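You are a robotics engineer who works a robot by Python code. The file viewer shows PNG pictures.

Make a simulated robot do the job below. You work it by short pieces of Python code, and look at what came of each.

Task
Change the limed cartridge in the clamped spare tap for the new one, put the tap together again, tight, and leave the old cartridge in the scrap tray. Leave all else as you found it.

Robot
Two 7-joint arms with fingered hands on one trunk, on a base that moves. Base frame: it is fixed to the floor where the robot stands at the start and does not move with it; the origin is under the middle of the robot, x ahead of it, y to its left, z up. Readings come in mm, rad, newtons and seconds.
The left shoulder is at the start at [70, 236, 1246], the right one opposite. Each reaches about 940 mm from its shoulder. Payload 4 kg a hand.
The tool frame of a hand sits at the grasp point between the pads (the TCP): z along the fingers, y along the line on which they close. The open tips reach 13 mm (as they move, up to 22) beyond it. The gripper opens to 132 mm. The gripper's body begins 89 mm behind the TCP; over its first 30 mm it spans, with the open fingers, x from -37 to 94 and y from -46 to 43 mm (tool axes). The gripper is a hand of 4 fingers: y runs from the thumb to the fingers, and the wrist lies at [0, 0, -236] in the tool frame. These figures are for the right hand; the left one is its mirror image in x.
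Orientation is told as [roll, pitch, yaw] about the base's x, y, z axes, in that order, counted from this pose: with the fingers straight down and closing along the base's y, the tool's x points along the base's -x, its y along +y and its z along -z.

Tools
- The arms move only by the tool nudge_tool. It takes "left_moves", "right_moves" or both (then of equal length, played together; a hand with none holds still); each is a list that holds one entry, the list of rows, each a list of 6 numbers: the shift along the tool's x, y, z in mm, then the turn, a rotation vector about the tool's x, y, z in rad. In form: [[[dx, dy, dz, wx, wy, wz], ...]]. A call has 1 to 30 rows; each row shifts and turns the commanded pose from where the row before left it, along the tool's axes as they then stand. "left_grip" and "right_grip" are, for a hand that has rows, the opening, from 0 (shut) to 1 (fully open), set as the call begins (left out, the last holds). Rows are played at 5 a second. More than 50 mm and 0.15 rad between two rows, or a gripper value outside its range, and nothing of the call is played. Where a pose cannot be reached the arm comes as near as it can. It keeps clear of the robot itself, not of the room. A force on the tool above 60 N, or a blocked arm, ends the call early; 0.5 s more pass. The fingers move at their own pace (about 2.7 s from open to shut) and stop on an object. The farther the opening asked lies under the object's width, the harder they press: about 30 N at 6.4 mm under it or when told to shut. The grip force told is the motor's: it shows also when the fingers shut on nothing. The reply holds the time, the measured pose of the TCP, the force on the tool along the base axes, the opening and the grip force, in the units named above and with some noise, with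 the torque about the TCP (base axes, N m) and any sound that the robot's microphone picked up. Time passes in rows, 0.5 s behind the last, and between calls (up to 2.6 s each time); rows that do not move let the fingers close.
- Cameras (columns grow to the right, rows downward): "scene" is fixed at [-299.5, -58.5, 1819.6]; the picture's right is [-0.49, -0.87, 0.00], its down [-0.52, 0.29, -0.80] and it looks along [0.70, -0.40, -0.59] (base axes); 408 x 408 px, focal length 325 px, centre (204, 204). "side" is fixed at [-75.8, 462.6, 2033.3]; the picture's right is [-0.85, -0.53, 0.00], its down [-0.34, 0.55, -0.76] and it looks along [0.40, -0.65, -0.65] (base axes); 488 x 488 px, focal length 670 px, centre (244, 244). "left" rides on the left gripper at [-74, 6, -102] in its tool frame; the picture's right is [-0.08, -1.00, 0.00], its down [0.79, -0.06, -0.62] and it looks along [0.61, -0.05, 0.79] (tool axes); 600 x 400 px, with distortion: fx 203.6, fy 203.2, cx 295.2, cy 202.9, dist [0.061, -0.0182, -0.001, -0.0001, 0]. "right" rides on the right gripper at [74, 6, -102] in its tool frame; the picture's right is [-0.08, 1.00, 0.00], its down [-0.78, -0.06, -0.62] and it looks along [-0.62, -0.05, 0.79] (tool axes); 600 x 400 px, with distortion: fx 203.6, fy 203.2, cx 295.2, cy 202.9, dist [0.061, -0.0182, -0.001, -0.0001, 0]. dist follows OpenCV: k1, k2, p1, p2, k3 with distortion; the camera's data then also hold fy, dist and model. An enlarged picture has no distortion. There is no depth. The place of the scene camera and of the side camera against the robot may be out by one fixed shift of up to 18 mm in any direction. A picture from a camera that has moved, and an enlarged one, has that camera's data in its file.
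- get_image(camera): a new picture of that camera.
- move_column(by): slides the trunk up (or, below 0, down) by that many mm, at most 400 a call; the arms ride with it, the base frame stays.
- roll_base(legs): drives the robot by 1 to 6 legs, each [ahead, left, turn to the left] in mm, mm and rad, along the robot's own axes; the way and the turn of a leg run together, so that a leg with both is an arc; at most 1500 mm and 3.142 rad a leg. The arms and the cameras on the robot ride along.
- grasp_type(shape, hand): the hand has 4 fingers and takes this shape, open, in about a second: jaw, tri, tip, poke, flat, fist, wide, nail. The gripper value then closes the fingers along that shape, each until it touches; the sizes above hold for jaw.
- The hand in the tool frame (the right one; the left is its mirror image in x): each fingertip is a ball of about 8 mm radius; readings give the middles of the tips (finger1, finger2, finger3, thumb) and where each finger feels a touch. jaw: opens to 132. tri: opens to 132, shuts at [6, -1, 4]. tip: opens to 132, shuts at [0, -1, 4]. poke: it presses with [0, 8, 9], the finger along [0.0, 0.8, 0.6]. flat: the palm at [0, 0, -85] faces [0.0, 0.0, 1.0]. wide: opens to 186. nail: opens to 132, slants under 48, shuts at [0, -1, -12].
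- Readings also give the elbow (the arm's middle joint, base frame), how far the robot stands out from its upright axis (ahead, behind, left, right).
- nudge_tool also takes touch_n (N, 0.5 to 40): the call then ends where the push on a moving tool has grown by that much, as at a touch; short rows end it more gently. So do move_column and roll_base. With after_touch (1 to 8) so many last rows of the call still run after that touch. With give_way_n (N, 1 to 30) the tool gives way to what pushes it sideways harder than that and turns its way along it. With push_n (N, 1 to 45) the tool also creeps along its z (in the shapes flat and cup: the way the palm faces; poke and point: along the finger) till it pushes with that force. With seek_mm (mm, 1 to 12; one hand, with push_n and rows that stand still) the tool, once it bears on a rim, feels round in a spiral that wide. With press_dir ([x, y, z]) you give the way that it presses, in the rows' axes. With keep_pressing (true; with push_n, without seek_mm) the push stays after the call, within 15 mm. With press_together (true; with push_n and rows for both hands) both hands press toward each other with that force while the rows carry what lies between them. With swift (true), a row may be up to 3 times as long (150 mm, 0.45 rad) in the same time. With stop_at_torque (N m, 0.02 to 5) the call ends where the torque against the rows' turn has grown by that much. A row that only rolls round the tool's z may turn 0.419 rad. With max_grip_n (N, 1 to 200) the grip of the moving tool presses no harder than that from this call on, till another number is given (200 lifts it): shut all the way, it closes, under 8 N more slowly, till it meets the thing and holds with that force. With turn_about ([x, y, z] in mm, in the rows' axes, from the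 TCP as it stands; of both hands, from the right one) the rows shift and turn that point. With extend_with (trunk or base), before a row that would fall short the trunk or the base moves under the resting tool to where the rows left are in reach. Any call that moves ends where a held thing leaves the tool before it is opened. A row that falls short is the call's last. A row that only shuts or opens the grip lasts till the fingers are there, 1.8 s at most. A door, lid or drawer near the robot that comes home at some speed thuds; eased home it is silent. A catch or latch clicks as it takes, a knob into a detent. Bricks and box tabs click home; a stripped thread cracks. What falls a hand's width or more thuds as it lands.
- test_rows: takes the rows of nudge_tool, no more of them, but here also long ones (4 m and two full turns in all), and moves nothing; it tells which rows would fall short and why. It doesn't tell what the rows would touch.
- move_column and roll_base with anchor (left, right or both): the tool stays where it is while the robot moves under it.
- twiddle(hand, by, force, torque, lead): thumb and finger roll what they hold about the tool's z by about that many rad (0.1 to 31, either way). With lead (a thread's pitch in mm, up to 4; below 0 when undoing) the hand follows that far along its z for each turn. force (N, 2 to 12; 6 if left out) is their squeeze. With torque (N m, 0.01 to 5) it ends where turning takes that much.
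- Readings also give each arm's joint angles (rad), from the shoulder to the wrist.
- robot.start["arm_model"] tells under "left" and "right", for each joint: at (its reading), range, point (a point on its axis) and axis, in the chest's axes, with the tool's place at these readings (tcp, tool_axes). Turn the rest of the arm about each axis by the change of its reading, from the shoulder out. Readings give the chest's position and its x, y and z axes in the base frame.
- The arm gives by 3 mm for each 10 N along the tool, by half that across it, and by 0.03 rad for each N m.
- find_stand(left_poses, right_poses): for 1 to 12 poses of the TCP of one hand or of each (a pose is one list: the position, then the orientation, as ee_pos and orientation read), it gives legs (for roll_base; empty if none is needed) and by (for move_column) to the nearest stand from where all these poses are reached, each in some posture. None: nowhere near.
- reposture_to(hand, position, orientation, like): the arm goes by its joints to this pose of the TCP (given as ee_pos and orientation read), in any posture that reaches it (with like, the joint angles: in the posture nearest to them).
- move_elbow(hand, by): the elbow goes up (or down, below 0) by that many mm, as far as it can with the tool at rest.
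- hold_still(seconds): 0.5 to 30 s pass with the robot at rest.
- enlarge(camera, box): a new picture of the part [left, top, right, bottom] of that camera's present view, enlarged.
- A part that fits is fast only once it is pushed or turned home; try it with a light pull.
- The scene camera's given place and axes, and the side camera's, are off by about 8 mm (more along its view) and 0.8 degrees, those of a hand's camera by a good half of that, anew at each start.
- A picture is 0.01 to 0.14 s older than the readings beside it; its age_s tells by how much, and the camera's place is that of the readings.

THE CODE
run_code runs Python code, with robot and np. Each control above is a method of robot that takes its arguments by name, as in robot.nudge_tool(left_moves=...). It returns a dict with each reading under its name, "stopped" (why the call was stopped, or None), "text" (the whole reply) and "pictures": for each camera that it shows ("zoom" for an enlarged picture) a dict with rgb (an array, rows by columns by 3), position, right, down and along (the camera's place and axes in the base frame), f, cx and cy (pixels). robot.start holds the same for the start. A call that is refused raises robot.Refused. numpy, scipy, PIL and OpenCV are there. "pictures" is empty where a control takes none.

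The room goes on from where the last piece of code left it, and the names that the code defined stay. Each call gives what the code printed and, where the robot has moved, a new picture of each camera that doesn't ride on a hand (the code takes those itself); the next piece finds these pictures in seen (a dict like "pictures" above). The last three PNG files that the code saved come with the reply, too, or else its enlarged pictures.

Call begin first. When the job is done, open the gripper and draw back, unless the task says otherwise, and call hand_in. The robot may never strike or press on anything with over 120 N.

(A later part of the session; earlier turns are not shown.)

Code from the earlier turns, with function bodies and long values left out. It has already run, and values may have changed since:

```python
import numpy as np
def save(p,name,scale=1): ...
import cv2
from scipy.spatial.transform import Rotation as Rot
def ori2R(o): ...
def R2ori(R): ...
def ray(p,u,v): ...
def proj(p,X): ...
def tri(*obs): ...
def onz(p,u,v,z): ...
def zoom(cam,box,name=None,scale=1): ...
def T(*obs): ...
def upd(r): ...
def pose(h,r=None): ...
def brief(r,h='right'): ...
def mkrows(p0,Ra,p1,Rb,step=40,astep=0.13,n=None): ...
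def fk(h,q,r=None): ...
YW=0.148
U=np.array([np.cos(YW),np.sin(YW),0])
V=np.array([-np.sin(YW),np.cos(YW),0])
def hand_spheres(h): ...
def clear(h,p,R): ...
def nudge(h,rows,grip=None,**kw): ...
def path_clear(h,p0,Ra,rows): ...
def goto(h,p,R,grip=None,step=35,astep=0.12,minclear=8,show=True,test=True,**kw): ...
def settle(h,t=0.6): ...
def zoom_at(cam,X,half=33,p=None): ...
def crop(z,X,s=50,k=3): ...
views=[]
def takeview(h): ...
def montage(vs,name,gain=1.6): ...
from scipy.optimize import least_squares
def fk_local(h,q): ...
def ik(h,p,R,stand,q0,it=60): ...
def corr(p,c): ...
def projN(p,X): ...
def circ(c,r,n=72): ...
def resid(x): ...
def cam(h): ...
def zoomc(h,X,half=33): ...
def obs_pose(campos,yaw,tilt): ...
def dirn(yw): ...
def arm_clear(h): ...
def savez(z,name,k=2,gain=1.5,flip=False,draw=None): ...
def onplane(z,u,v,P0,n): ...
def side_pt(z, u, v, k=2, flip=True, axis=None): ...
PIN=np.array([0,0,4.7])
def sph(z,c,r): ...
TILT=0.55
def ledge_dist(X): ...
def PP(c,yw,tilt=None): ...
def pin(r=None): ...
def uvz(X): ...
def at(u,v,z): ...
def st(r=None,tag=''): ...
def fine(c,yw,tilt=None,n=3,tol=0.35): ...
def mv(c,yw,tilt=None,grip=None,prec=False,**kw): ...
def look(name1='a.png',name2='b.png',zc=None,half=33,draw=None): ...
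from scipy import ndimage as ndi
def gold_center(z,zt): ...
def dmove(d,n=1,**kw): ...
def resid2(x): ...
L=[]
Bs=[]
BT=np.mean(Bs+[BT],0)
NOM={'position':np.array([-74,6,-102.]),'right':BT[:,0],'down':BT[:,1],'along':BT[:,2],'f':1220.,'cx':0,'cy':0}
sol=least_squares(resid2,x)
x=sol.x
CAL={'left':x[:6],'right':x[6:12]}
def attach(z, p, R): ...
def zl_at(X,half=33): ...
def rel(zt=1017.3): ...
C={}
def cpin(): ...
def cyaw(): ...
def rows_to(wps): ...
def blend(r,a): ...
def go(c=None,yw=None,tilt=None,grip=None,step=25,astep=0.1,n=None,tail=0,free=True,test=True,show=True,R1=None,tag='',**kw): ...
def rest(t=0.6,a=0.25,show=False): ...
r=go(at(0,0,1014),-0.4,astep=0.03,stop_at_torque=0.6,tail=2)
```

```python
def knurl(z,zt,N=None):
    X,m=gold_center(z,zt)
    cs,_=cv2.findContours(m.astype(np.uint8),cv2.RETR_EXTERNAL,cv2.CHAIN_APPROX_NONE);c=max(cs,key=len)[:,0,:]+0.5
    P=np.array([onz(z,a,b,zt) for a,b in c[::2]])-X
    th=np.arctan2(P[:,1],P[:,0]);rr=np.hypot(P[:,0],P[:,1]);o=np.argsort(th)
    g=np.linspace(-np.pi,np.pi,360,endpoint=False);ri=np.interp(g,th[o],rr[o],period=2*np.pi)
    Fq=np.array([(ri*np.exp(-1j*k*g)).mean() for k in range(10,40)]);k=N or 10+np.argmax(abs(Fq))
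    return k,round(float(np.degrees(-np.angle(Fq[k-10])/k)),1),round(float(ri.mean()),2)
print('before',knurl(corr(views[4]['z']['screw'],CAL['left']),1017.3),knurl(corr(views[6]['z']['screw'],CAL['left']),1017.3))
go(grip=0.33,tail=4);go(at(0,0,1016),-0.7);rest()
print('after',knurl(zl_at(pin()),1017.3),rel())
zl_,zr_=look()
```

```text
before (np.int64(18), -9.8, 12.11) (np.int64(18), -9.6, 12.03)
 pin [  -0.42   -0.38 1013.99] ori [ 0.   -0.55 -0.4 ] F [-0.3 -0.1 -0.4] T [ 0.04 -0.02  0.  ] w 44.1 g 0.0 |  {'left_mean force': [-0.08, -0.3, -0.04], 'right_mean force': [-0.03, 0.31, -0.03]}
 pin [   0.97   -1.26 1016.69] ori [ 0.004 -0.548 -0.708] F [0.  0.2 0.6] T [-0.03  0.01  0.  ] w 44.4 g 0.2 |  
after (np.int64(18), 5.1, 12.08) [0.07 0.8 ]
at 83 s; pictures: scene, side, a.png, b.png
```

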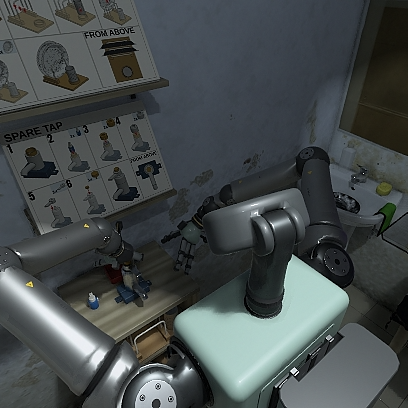

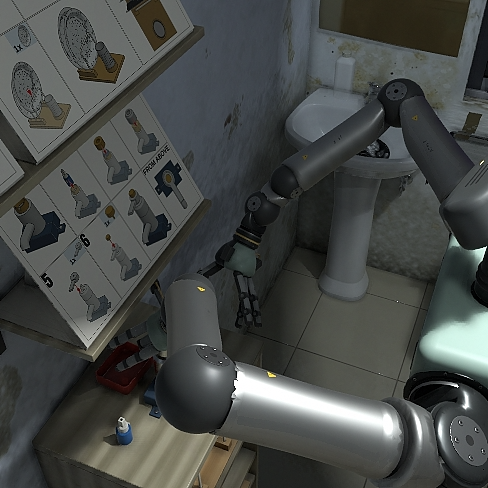

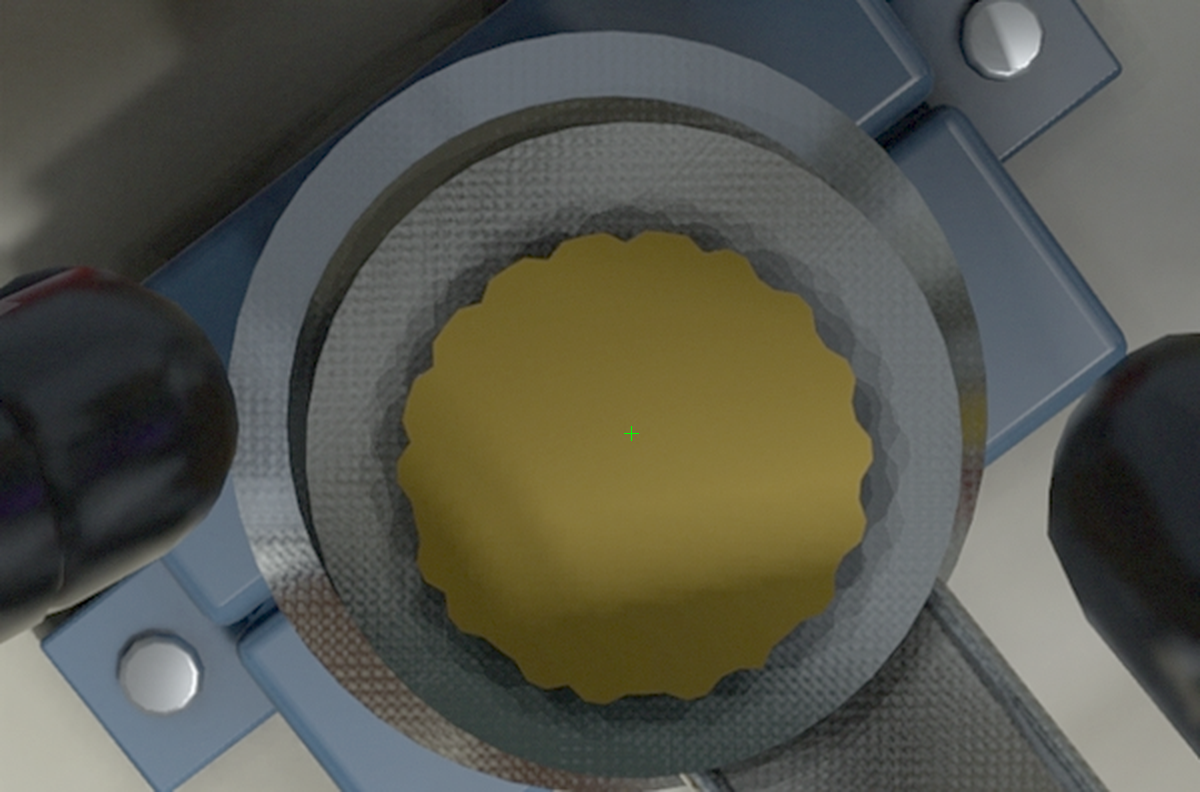

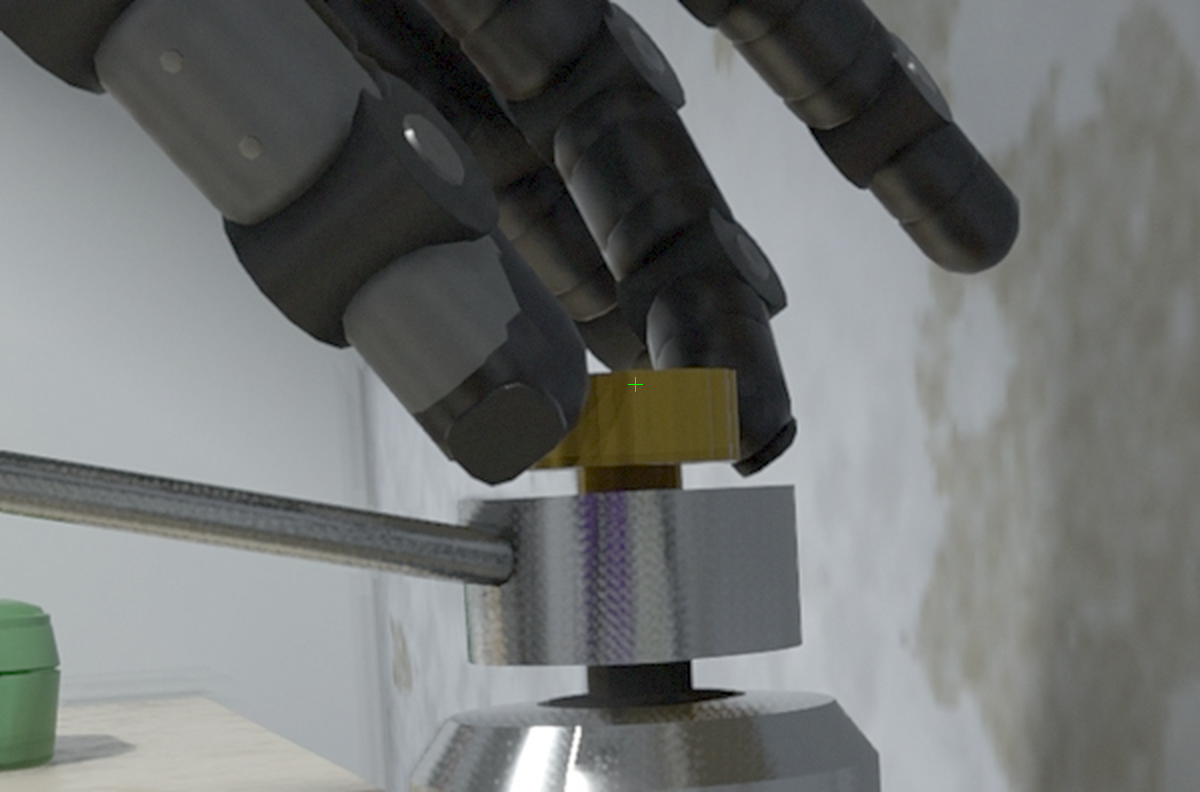

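```python
pf=robot.get_image(camera='right')['pictures']['right']
def box_at(p,X,half=33):
    u,v=proj(p,X);hw=half*1.5;l=int(u-hw);t=int(v-half);return [l,t,l+int(2*hw),t+2*half]
BOXS=box_at(pf,at(0,0,1010));ZS=corr(zoom('right',BOXS),CAL['right'])
def gold_top(box=None,zref=None):
    z=zoom('right',box or BOXS);zref=zref or ZS
    hsv=cv2.cvtColor(cv2.GaussianBlur(z['rgb'],(3,3),0),cv2.COLOR_RGB2HSV)
    m=(hsv[...,0]>12)&(hsv[...,0]<32)&(hsv[...,1]>150)&(hsv[...,2]>12)
    m=ndi.binary_opening(m,iterations=2);L,n=ndi.label(m);k=1+np.argmax(ndi.sum(m,L,range(1,n+1)));m=L==k
    cols=np.where(m.any(0))[0][3:-3];zs=[side_pt(zref,c+.5,np.where(m[:,c])[0].max()+1,1,False)[1] for c in cols[::3]]
    return round(float(np.percentile(zs,75)),2)
h0=gold_top();print('top',h0)
go(at(0,0,1015.5))
r=go(grip=0.0,tail=5,max_grip_n=25)
for yw in np.arange(-0.6,0.71,0.1 ):
    r=go(at(0,0,1015.5),float(yw),astep=0.05,stop_at_torque=0.6,show=False)
    t=np.array(r['left_ft_torque']);print(round(yw,2),t,r['left_force'],r['left_width'],r['stopped'])
st()
go(grip=0.33,tail=4);go(at(0,0,1016),-0.7);rest()
print('after',knurl(zl_at(pin()),1017.5,18),rel(),gold_top())
zl_,zr_=look()
```

```text
top 1017.98
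 pin [  -1.5    -0.18 1014.39] ori [ 0.003 -0.547 -0.705] F [-0.3  0.5  0.8] T [ 0.01 -0.01 -0.03] w 44.4 g 0.1 |  
 pin [   0.32   -0.86 1014.99] ori [ 0.003 -0.547 -0.705] F [ 0.2 -1.4 -0.5] T [ 0.02 -0.01  0.02] w 22.5 g 25.5 |  {'left_mean force': [0.34, -0.26, -0.04], 'left_touch': [None, [0.1, 12.6, 3.9], None, [-1.0, -12.1, 3.5]], 'right_mean force': [0.03, 0.1, -0.04]}
-0.6 [ 0.04  0.01 -0.06] [2.7, 0.7, 0.1] 22.4 None
-0.5 [ 0.03 -0.02 -0.03] [1.4, 0.0, -0.2] 22.4 None
-0.4 [ 0.01 -0.01 -0.07] [2.3, 0.3, -0.2] 22.4 None
-0.3 [ 0.03  0.   -0.02] [2.3, 0.9, 0.6] 22.3 None
-0.2 [ 0.03  0.02 -0.03] [3.7, 0.1, 0.9] 22.3 None
-0.1 [-0.01 -0.03 -0.02] [2.7, -0.1, 0.8] 22.3 None
-0.0 [ 0.04  0.01 -0.05] [2.5, 1.4, 0.2] 22.3 None
0.1 [0.03 0.03 0.  ] [2.9, 0.2, -0.8] 22.3 None
0.2 [0.02 0.02 0.02] [2.4, 0.7, 0.2] 22.3 None
0.3 [0.03 0.05 0.01] [-0.9, -0.2, -0.2] 22.4 None
0.4 [ 0.05  0.01 -0.02] [-0.3, 0.1, 0.0] 22.4 None
0.5 [0.03 0.02 0.  ] [3.4, -0.2, 0.1] 22.4 None
0.6 [ 0.05  0.04 -0.01] [2.4, 0.0, 0.8] 22.4 None
0.7 [0.08 0.04 0.  ] [0.0, 3.2, -0.5] 22.4 None
 pin [  -0.4    -0.41 1015.39] ori [ 0.007 -0.55   0.698] F [ 0.5  3.2 -0.5] T [0.09 0.03 0.  ] w 22.4 g 25.2 |  {'left_touch': [None, [0.4, 12.9, 3.4], None, [0.3, -11.6, 3.1]]}
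 pin [  -1.41   -1.19 1014.89] ori [ 0.001 -0.548  0.7  ] F [-0.5 -0.1 -0.9] T [-0.01 -0.01 -0.01] w 43.4 g 0.1 |  {'left_mean force': [0.27, 0.45, 0.2], 'right_mean force': [-0.16, 0.23, 0.12]}
 pin [   0.17   -1.36 1014.6 ] ori [ 0.002 -0.553 -0.704] F [ 0.   0.3 -0.2] T [-0.    0.04 -0.01] w 43.4 g 0.1 |  
after (18, 4.6, 11.99) [ 0.47 -0.32] 1018.42
at 104 s; pictures: scene, side, a.png, b.png
```

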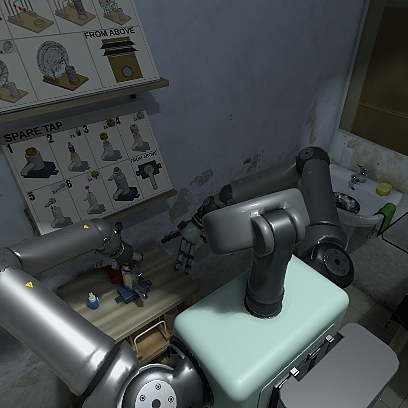

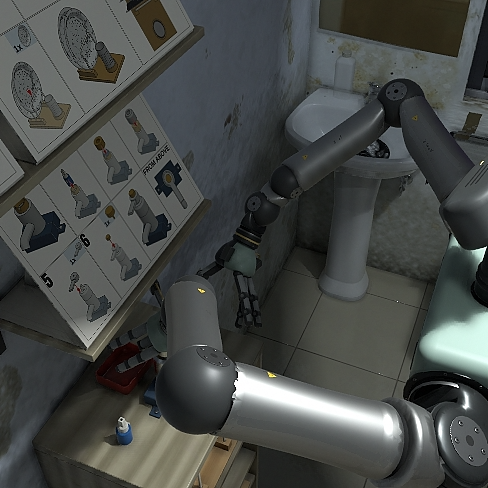

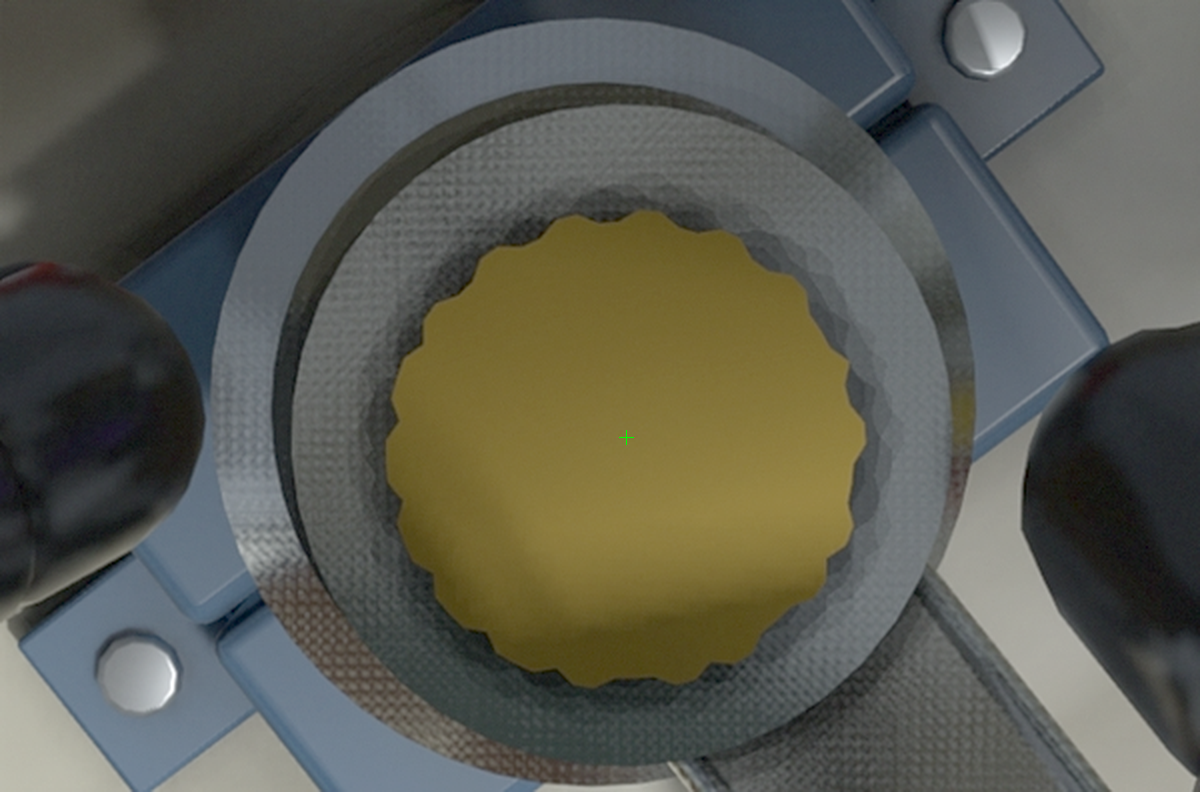

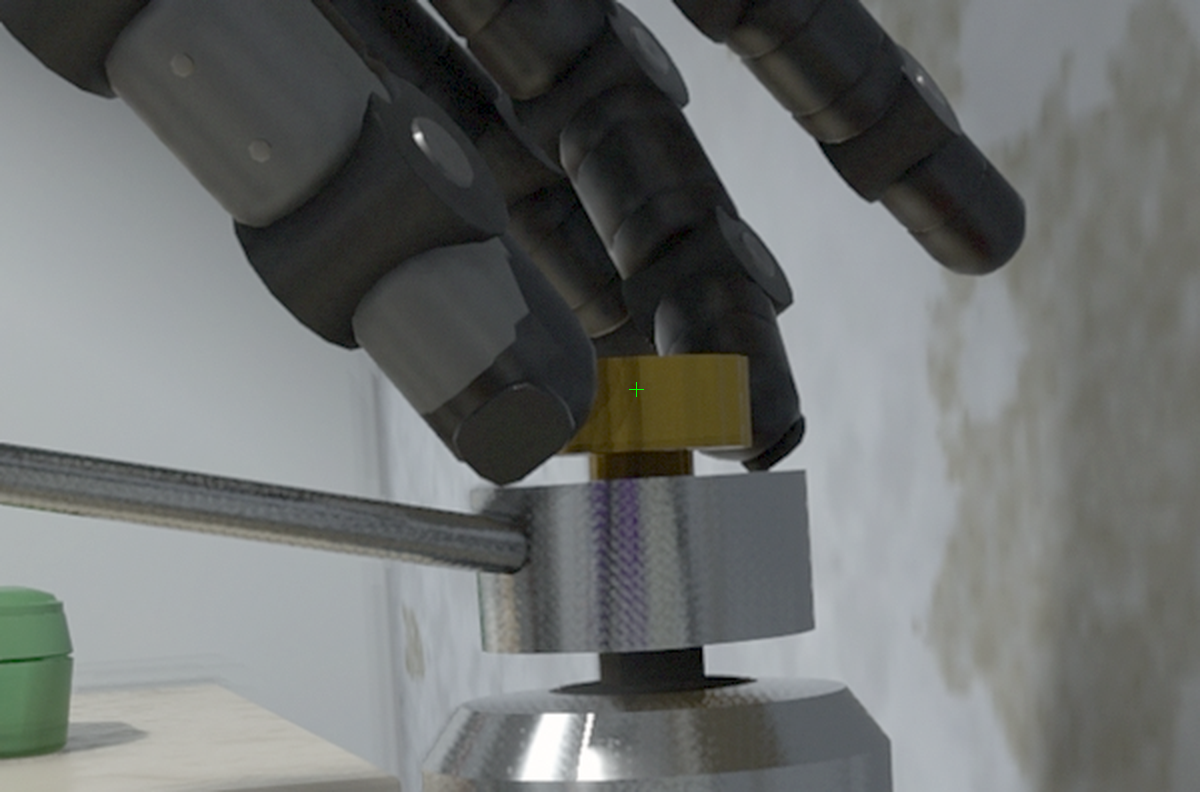

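```python
LOG=[]
def unscrew_stroke(top,force=14):
    zc=top-2.3
    go(at(0,0,zc),-0.7,show=False)
    r=rest(0.5,0.2);e=rel(top)
    if np.abs(e).max()>0.9: 
        C['p']=C['p']-0.6*(e[0]*U+e[1]*V);go(at(0,0,zc),-0.7,show=False)
    r1=go(grip=0.0,tail=4,max_grip_n=force,show=False)
    r2=go(at(0,0,zc+0.45),0.7,astep=0.09,stop_at_torque=0.3,tail=2,show=False)
    go(grip=0.3,tail=3,show=False);go(at(0,0,zc+0.6),-0.7,astep=0.14,show=False);rest(0.5,0.2)
    h=gold_top();print('rel',e,'w',r1['left_width'],r2['left_width'],'F',r2['left_mean force'] if 'left_mean force' in r2 else r2['left_force'],'T',r2['left_ft_torque'],r2['stopped'],'top',h,[k for k in r2 if 'sound' in k]);LOG.append(h)
    return h
top=1018.4
for i in range(6):
    h=unscrew_stroke(top)
    if h-top<0.15: print('no rise');top=h;break
    top=h
zl_,zr_=look()
```

```text
rel [ 0.63 -0.21] w 19.9 18.5 F [7.25, 7.16, 0.34] T [0.18, 0.0, -0.16] None top 1018.6 []
rel [ 0.27 -0.17] w 21.2 20.0 F [8.14, 4.38, 0.31] T [0.2, -0.02, -0.19] None top 1018.9 []
rel [ 0.33 -0.83] w 19.5 18.7 F [5.17, 4.37, 0.54] T [0.13, -0.07, -0.17] None top 1019.2 []
rel [ 1.44 -0.36] w 21.9 21.6 F [6.79, 4.81, -0.48] T [0.14, -0.02, -0.19] None top 1019.4 []
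rel [1.36 0.08] w 19.3 17.8 F [3.98, 5.7, 0.67] T [0.23, -0.03, -0.16] None top 1019.7 []
rel [ 0.19 -0.74] w 21.5 21.0 F [5.16, 5.13, 0.65] T [0.2, 0.0, -0.15] None top 1019.9 []
at 192 s; pictures: scene, side, a.png, b.png
```

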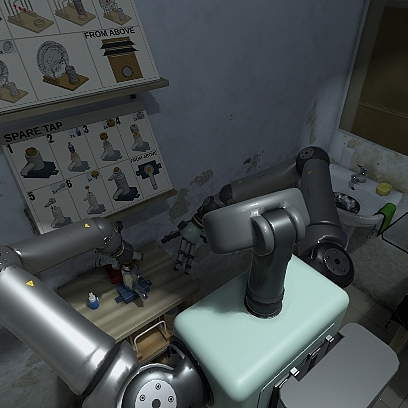

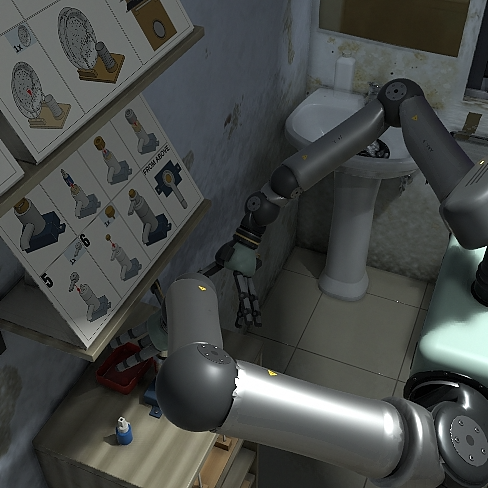

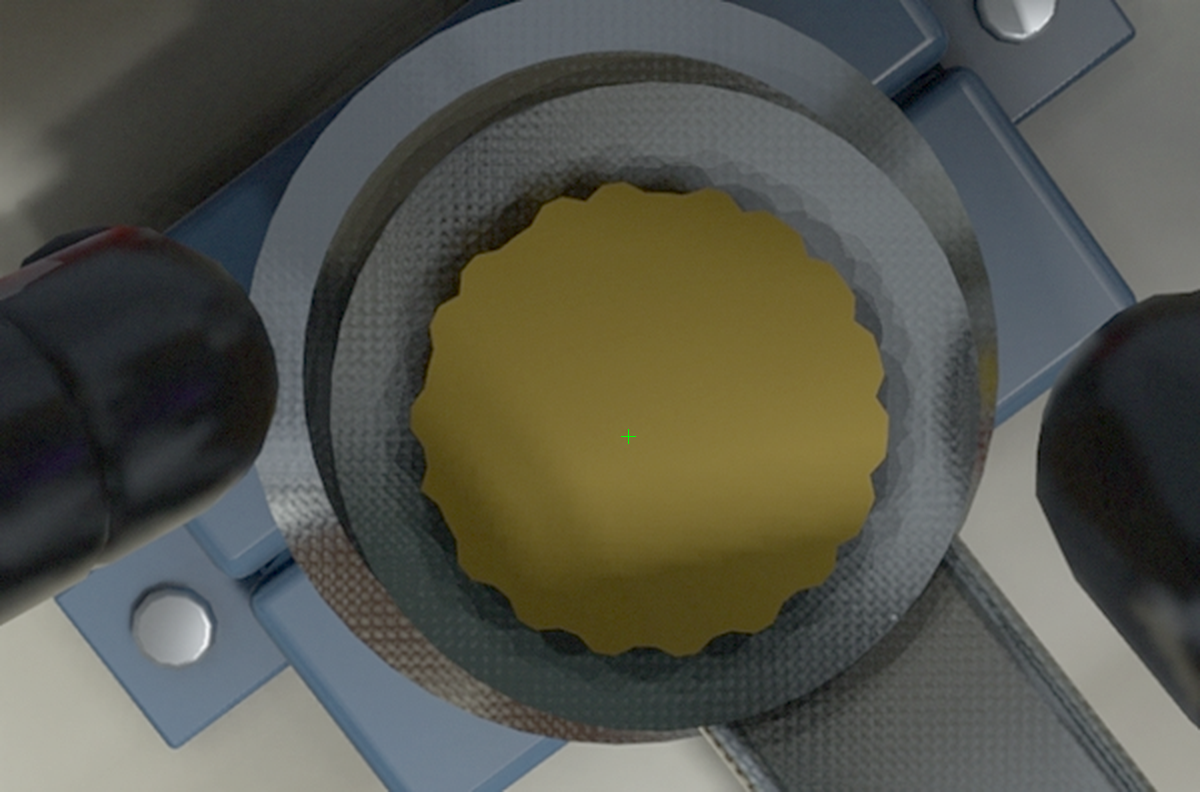

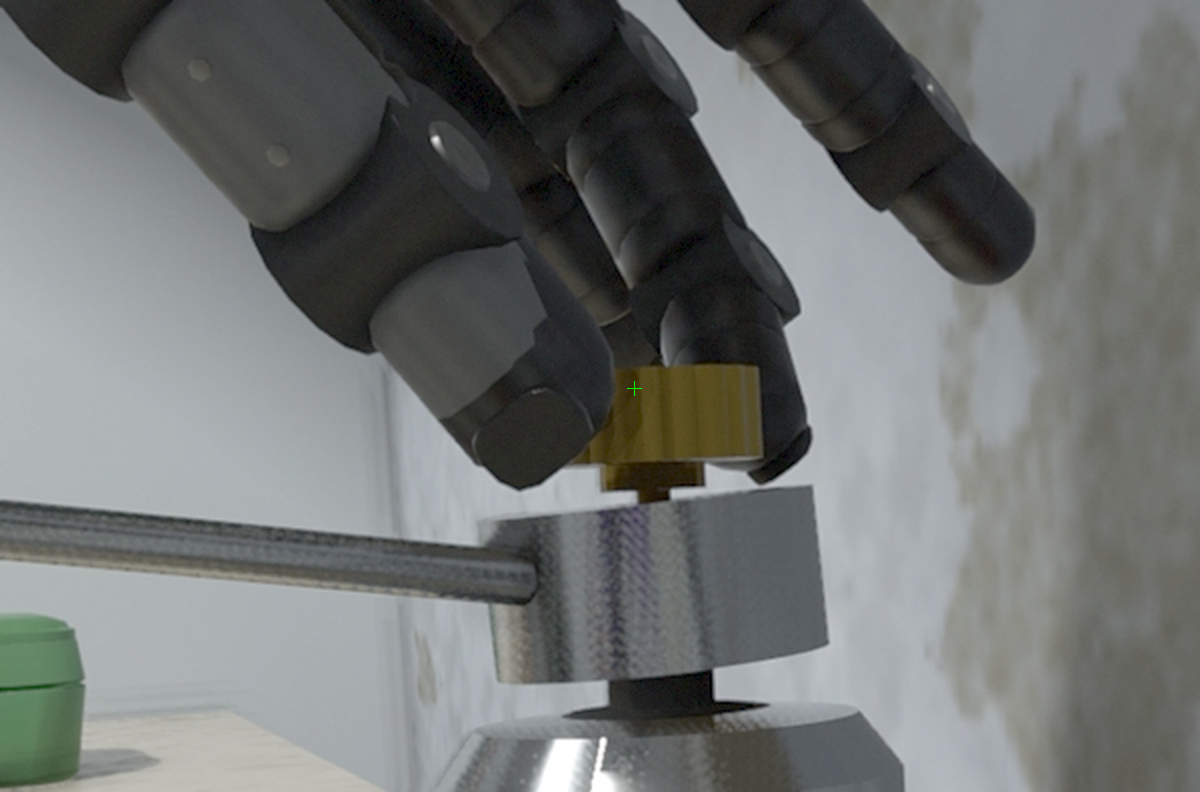

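```python
top=1019.9
go(at(0,0,top-3.0),-0.7);rest(show=True);print(rel(top))
r=go(grip=0.0,tail=5,max_grip_n=14);print(r['left_fingertips'])
zl_,zr_=look('a.png','b.png')
r=go(at(0,0,top-2.8),0,astep=0.09,tail=2);print(r['left_fingertips'])
r=go(at(0,0,top-2.6),0.7,astep=0.09,tail=2);print(r['left_fingertips'])
zl_,zr_=look('c.png','b.png')
```

```text
pin [   0.08   -0.41 1016.28] ori [ 0.003 -0.544 -0.706] F [ 0.5 -0.3 -0.2] T [-0.03 -0.01  0.  ] w 39.7 g 0.0 |  
rest pin [  -0.02   -0.4  1016.28] ori [ 0.003 -0.546 -0.706] F [-0.6  0.3  0. ] T [ 0.03 -0.01 -0.02] w 39.7 g 0.0 |  {'left_mean force': [0.15, 0.07, 0.15], 'right_mean force': [-0.05, -0.16, 0.01]}
[ 0.84 -0.34]
 pin [   0.51   -0.27 1015.88] ori [ 0.005 -0.544 -0.707] F [2.  0.2 0. ] T [ 0.08 -0.02  0.  ] w 20.9 g 13.6 |  {'left_mean force': [0.64, 0.46, 0.09], 'left_touch': [None, [1.9, 13.2, 6.8], None, [-0.2, -12.6, 2.8]], 'right_mean force': [0.14, 0.03, 0.08]}
[[-22.9, 83.0, 1.9], [-0.6, 16.9, 4.7], [23.1, 77.8, 3.3], [0.6, -18.7, 2.7]]
 pin [   4.16   -0.07 1015.71] ori [ 0.002 -0.557 -0.003] F [ 7.2 -0.1  0.9] T [ 0.15 -0.14 -0.18] w 20.7 g 14.4 |  {'left_mean force': [7.43, 1.05, 0.26], 'left_touch': [None, [4.3, 16.7, 13.6], None, [0.4, -11.9, 2.9]], 'right_mean force': [-0.05, -0.16, -0.02]}
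[[-22.9, 83.0, 1.9], [0.2, 17.7, 6.5], [23.1, 77.8, 3.3], [0.6, -18.7, 2.7]]
 pin [   1.97    2.38 1015.01] ori [ 0.003 -0.556  0.696] F [7.1 3.6 0.9] T [ 0.17 -0.02 -0.15] w 20.5 g 14.3 |  {'left_mean force': [6.66, 5.16, 0.29], 'left_touch': [None, [4.7, 15.8, 12.9], None, [1.0, -12.8, 1.8]], 'right_mean force': [-0.06, 0.09, -0.15]}
[[-22.9, 83.0, 1.9], [0.5, 17.5, 6.2], [23.1, 77.8, 3.3], [0.0, -19.5, 3.4]]
at 200 s; pictures: scene, side, a.png, c.png, b.png
```

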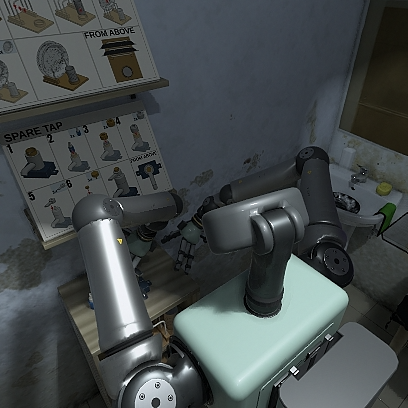

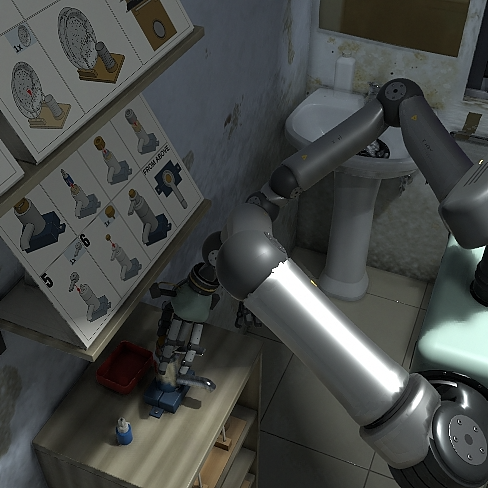

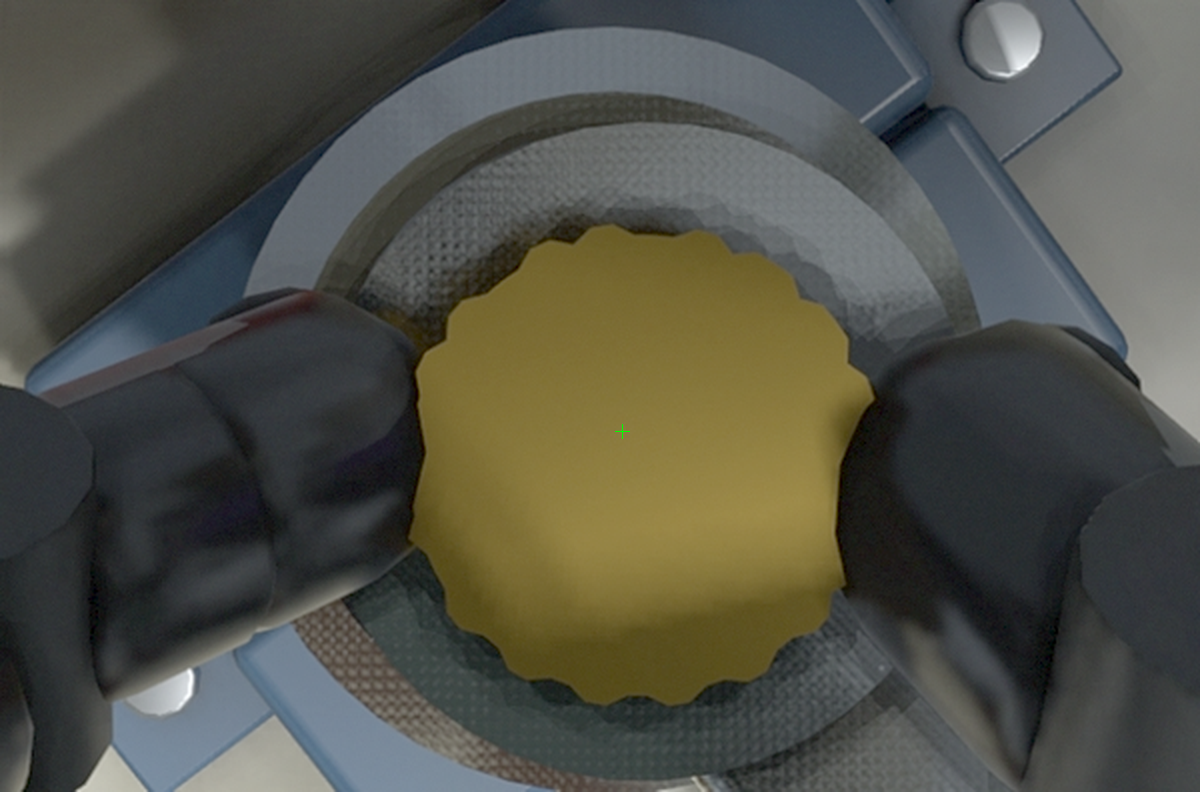

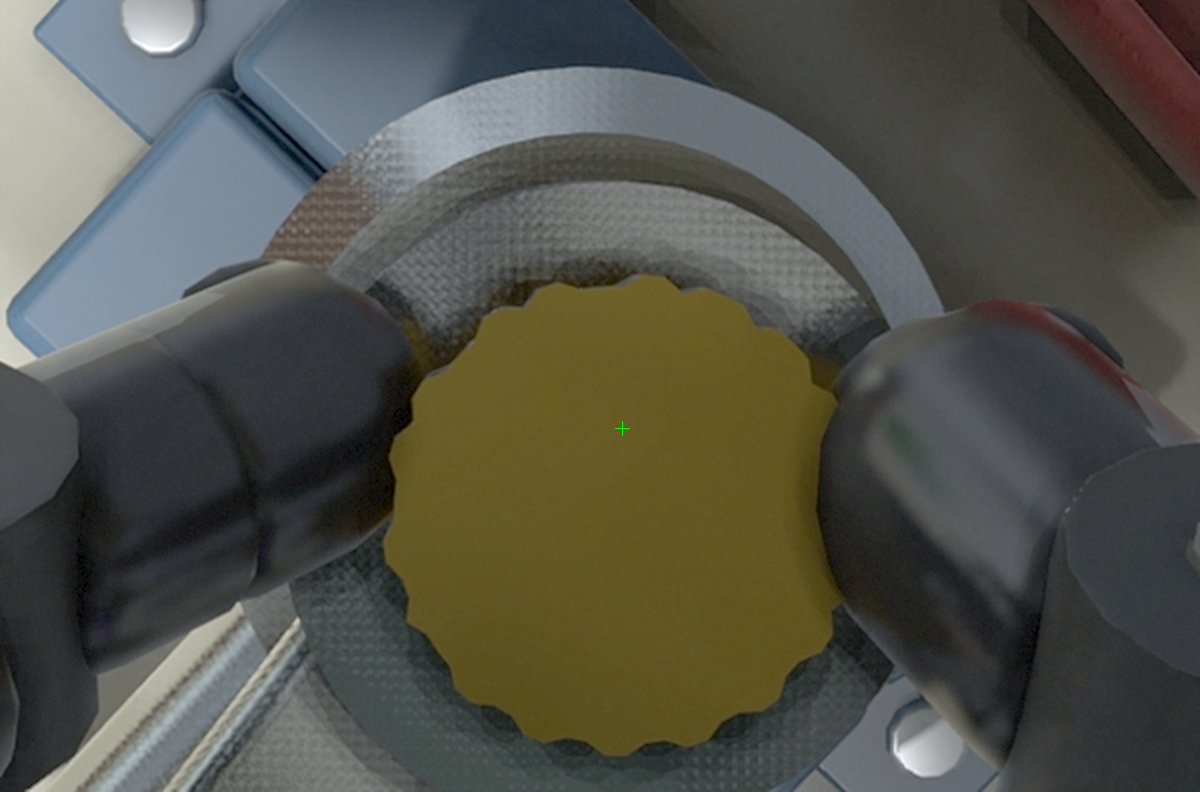

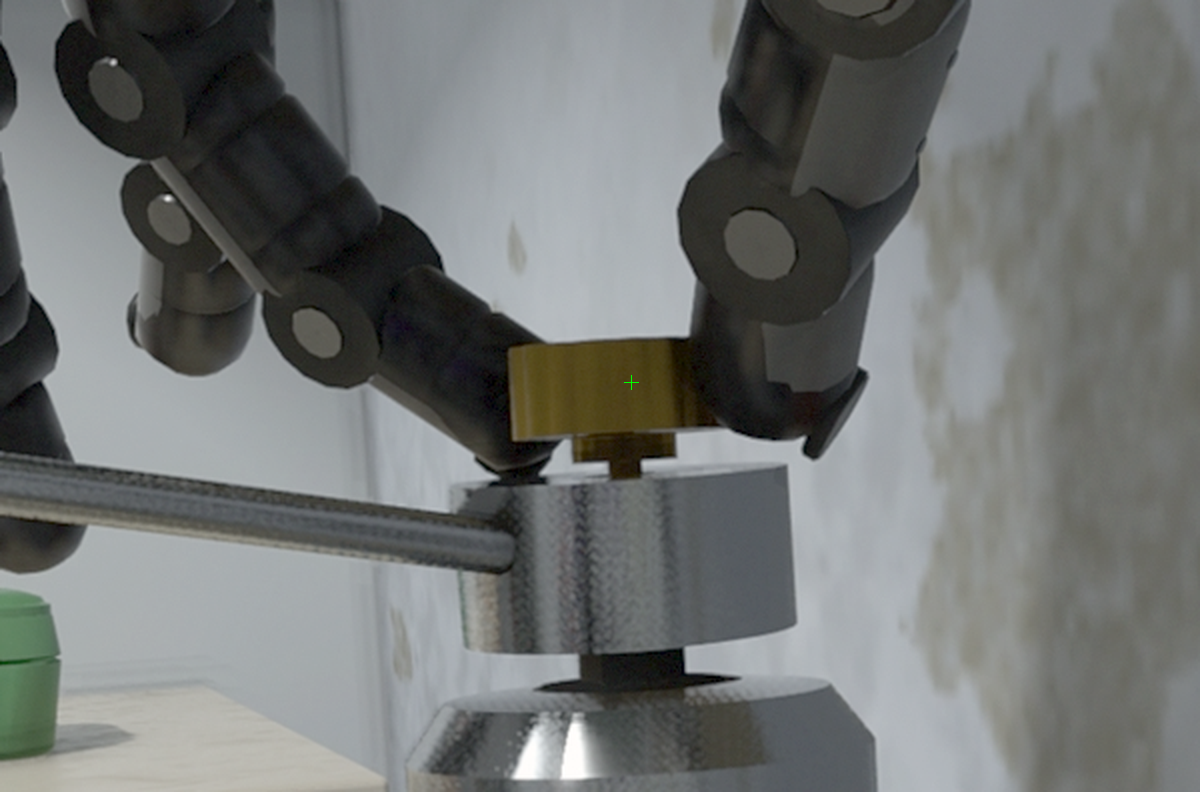

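```python
ROLL=0.05
def PP(c,yw,tilt=None):
    R=ori2R([ROLL,-(TILT if tilt is None else tilt),YW+yw]);return np.array(c,float)-R@PIN,R
go(grip=0.3,tail=3,show=False);go(at(0,0,1018.5),-0.7,astep=0.14);rest()
top=gold_top();print(top)
def unscrew_stroke(top,force=20,dz=-2.0):
    zc=top+dz
    go(at(0,0,zc),-0.7,show=False)
    r=rest(0.5,0.2);e=rel(top)
    if np.abs(e).max()>0.9: 
        C['p']=C['p']-0.6*(e[0]*U+e[1]*V);go(at(0,0,zc),-0.7,show=False)
    r1=go(grip=0.0,tail=4,max_grip_n=force,show=False)
    r2=go(at(0,0,zc+0.4),0.7,astep=0.09,stop_at_torque=0.3,tail=2,show=False)
    go(grip=0.3,tail=3,show=False);go(at(0,0,zc+0.6),-0.7,astep=0.14,show=False);rest(0.5,0.2)
    h=gold_top();print('rel',e,'w',r1['left_width'],r2['left_width'],'F',r2.get('left_mean force',r2['left_force']),'T',r2['left_ft_torque'],r2.get('left_touch'),r2['stopped'],'top',h,[(k,r2[k]) for k in r2 if 'sound' in k]);LOG.append(h)
    return h
for i in range(4):
    h=unscrew_stroke(top)
    if h-top<0.12: print('no rise');top=h;break
    top=h
zl_,zr_=look()
```

```text
pin [   0.62    0.3  1018.69] ori [ 0.051 -0.548 -0.705] F [ 0.1 -0.4  0.2] T [-0.02 -0.02 -0.04] w 40.7 g 0.1 |  
1020.1
rel [-0.11 -0.13] w 21.9 21.7 F [2.33, 0.47, 2.84] T [-0.01, -0.03, -0.03] [None, [0.6, 12.2, 3.9], None, [0.4, -12.8, 3.3]] None top 1020.4 []
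rel [-0.35 -0.76] w 19.6 19.6 F [-1.65, 2.08, -0.59] T [-0.01, 0.02, 0.01] [None, [-0.1, 11.5, 5.4], None, [0.7, -13.6, 2.7]] None top 1020.6 []
rel [ 0.05 -0.87] w 22.9 23.0 F [-2.46, -1.76, -0.46] T [-0.03, 0.03, -0.04] [None, [-0.5, 11.5, 3.6], None, [-1.1, -12.9, 3.4]] None top 1020.9 []
rel [ 0.74 -0.96] w 20.7 20.0 F [3.67, 1.4, 0.22] T [0.01, -0.04, -0.05] [None, [-0.1, 13.0, 5.4], None, [-0.2, -11.4, 3.3]] None top 1021.1 []
at 257 s; pictures: scene, side, a.png, b.png
```

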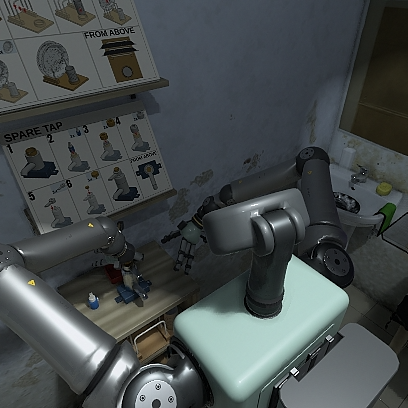

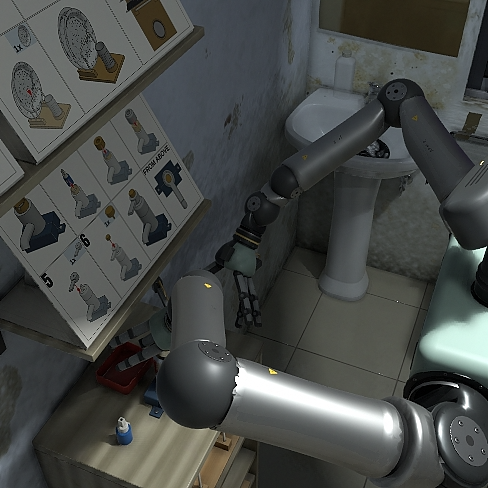

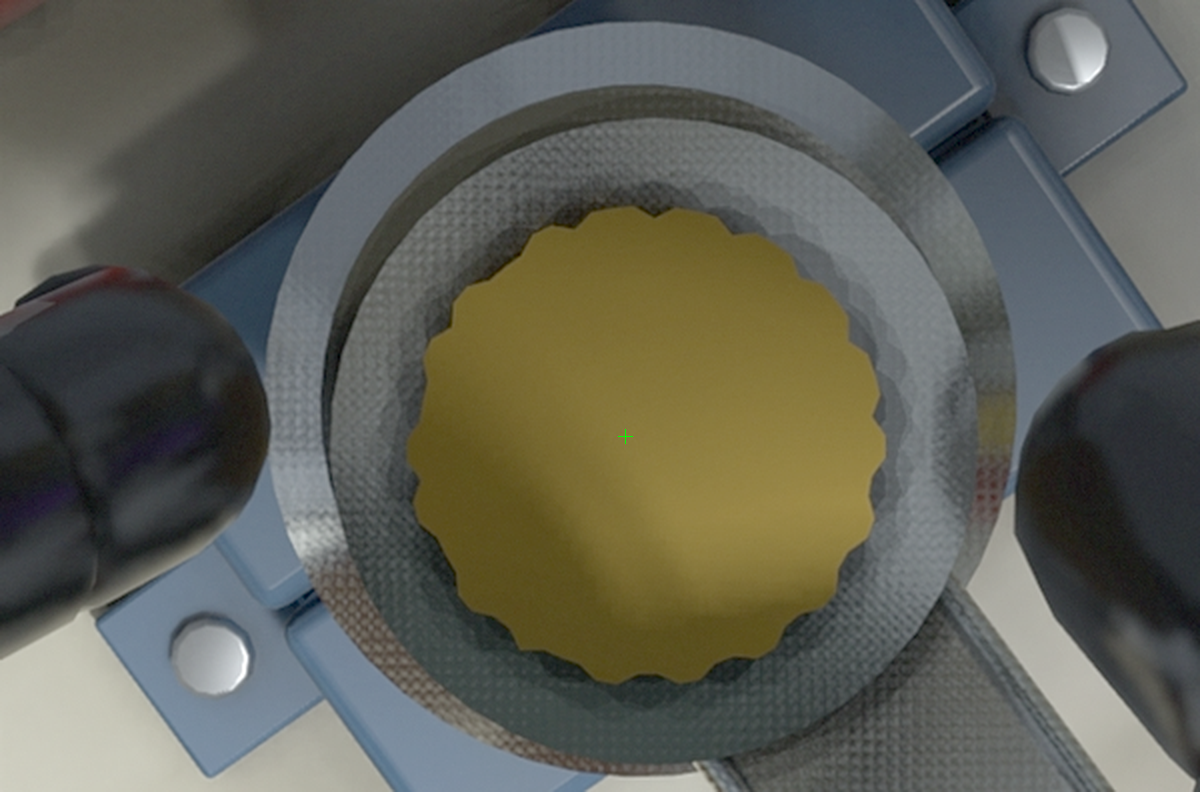

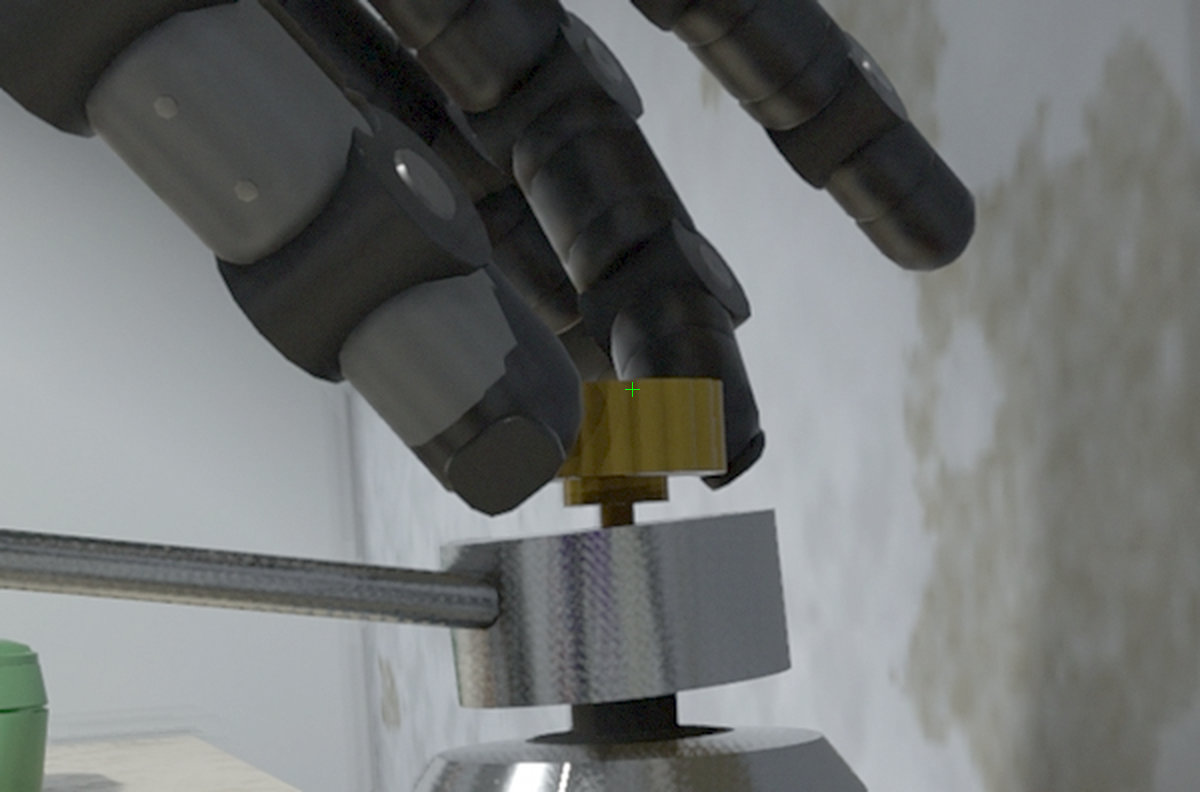

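```python
for i in range(10):
    h=unscrew_stroke(top,dz=-3.0 if top>1021.5 else -2.3)
    if h-top<0.12: print('no rise');top=h;break
    top=h
zl_,zr_=look()
```

```text
rel [ 0.36 -0.41] w 21.1 20.5 F [1.43, 2.35, 0.05] T [0.02, 0.0, 0.0] [None, [0.3, 11.9, 5.0], None, [-0.1, -12.4, 2.9]] None top 1021.3 []
rel [ 1.09 -1.01] w 22.1 20.7 F [-0.85, 1.39, 0.42] T [0.02, 0.03, 0.02] [None, [-1.1, 13.3, 5.3], None, [-0.6, -12.4, 4.1]] None top 1021.6 []
rel [ 0.43 -0.61] w 21.7 21.1 F [-3.14, 1.6, 0.08] T [0.04, 0.01, -0.01] [None, [-0.1, 11.8, 5.1], None, [0.3, -12.2, 2.7]] None top 1021.7 []
no rise
at 295 s; pictures: scene, side, a.png, b.png
```

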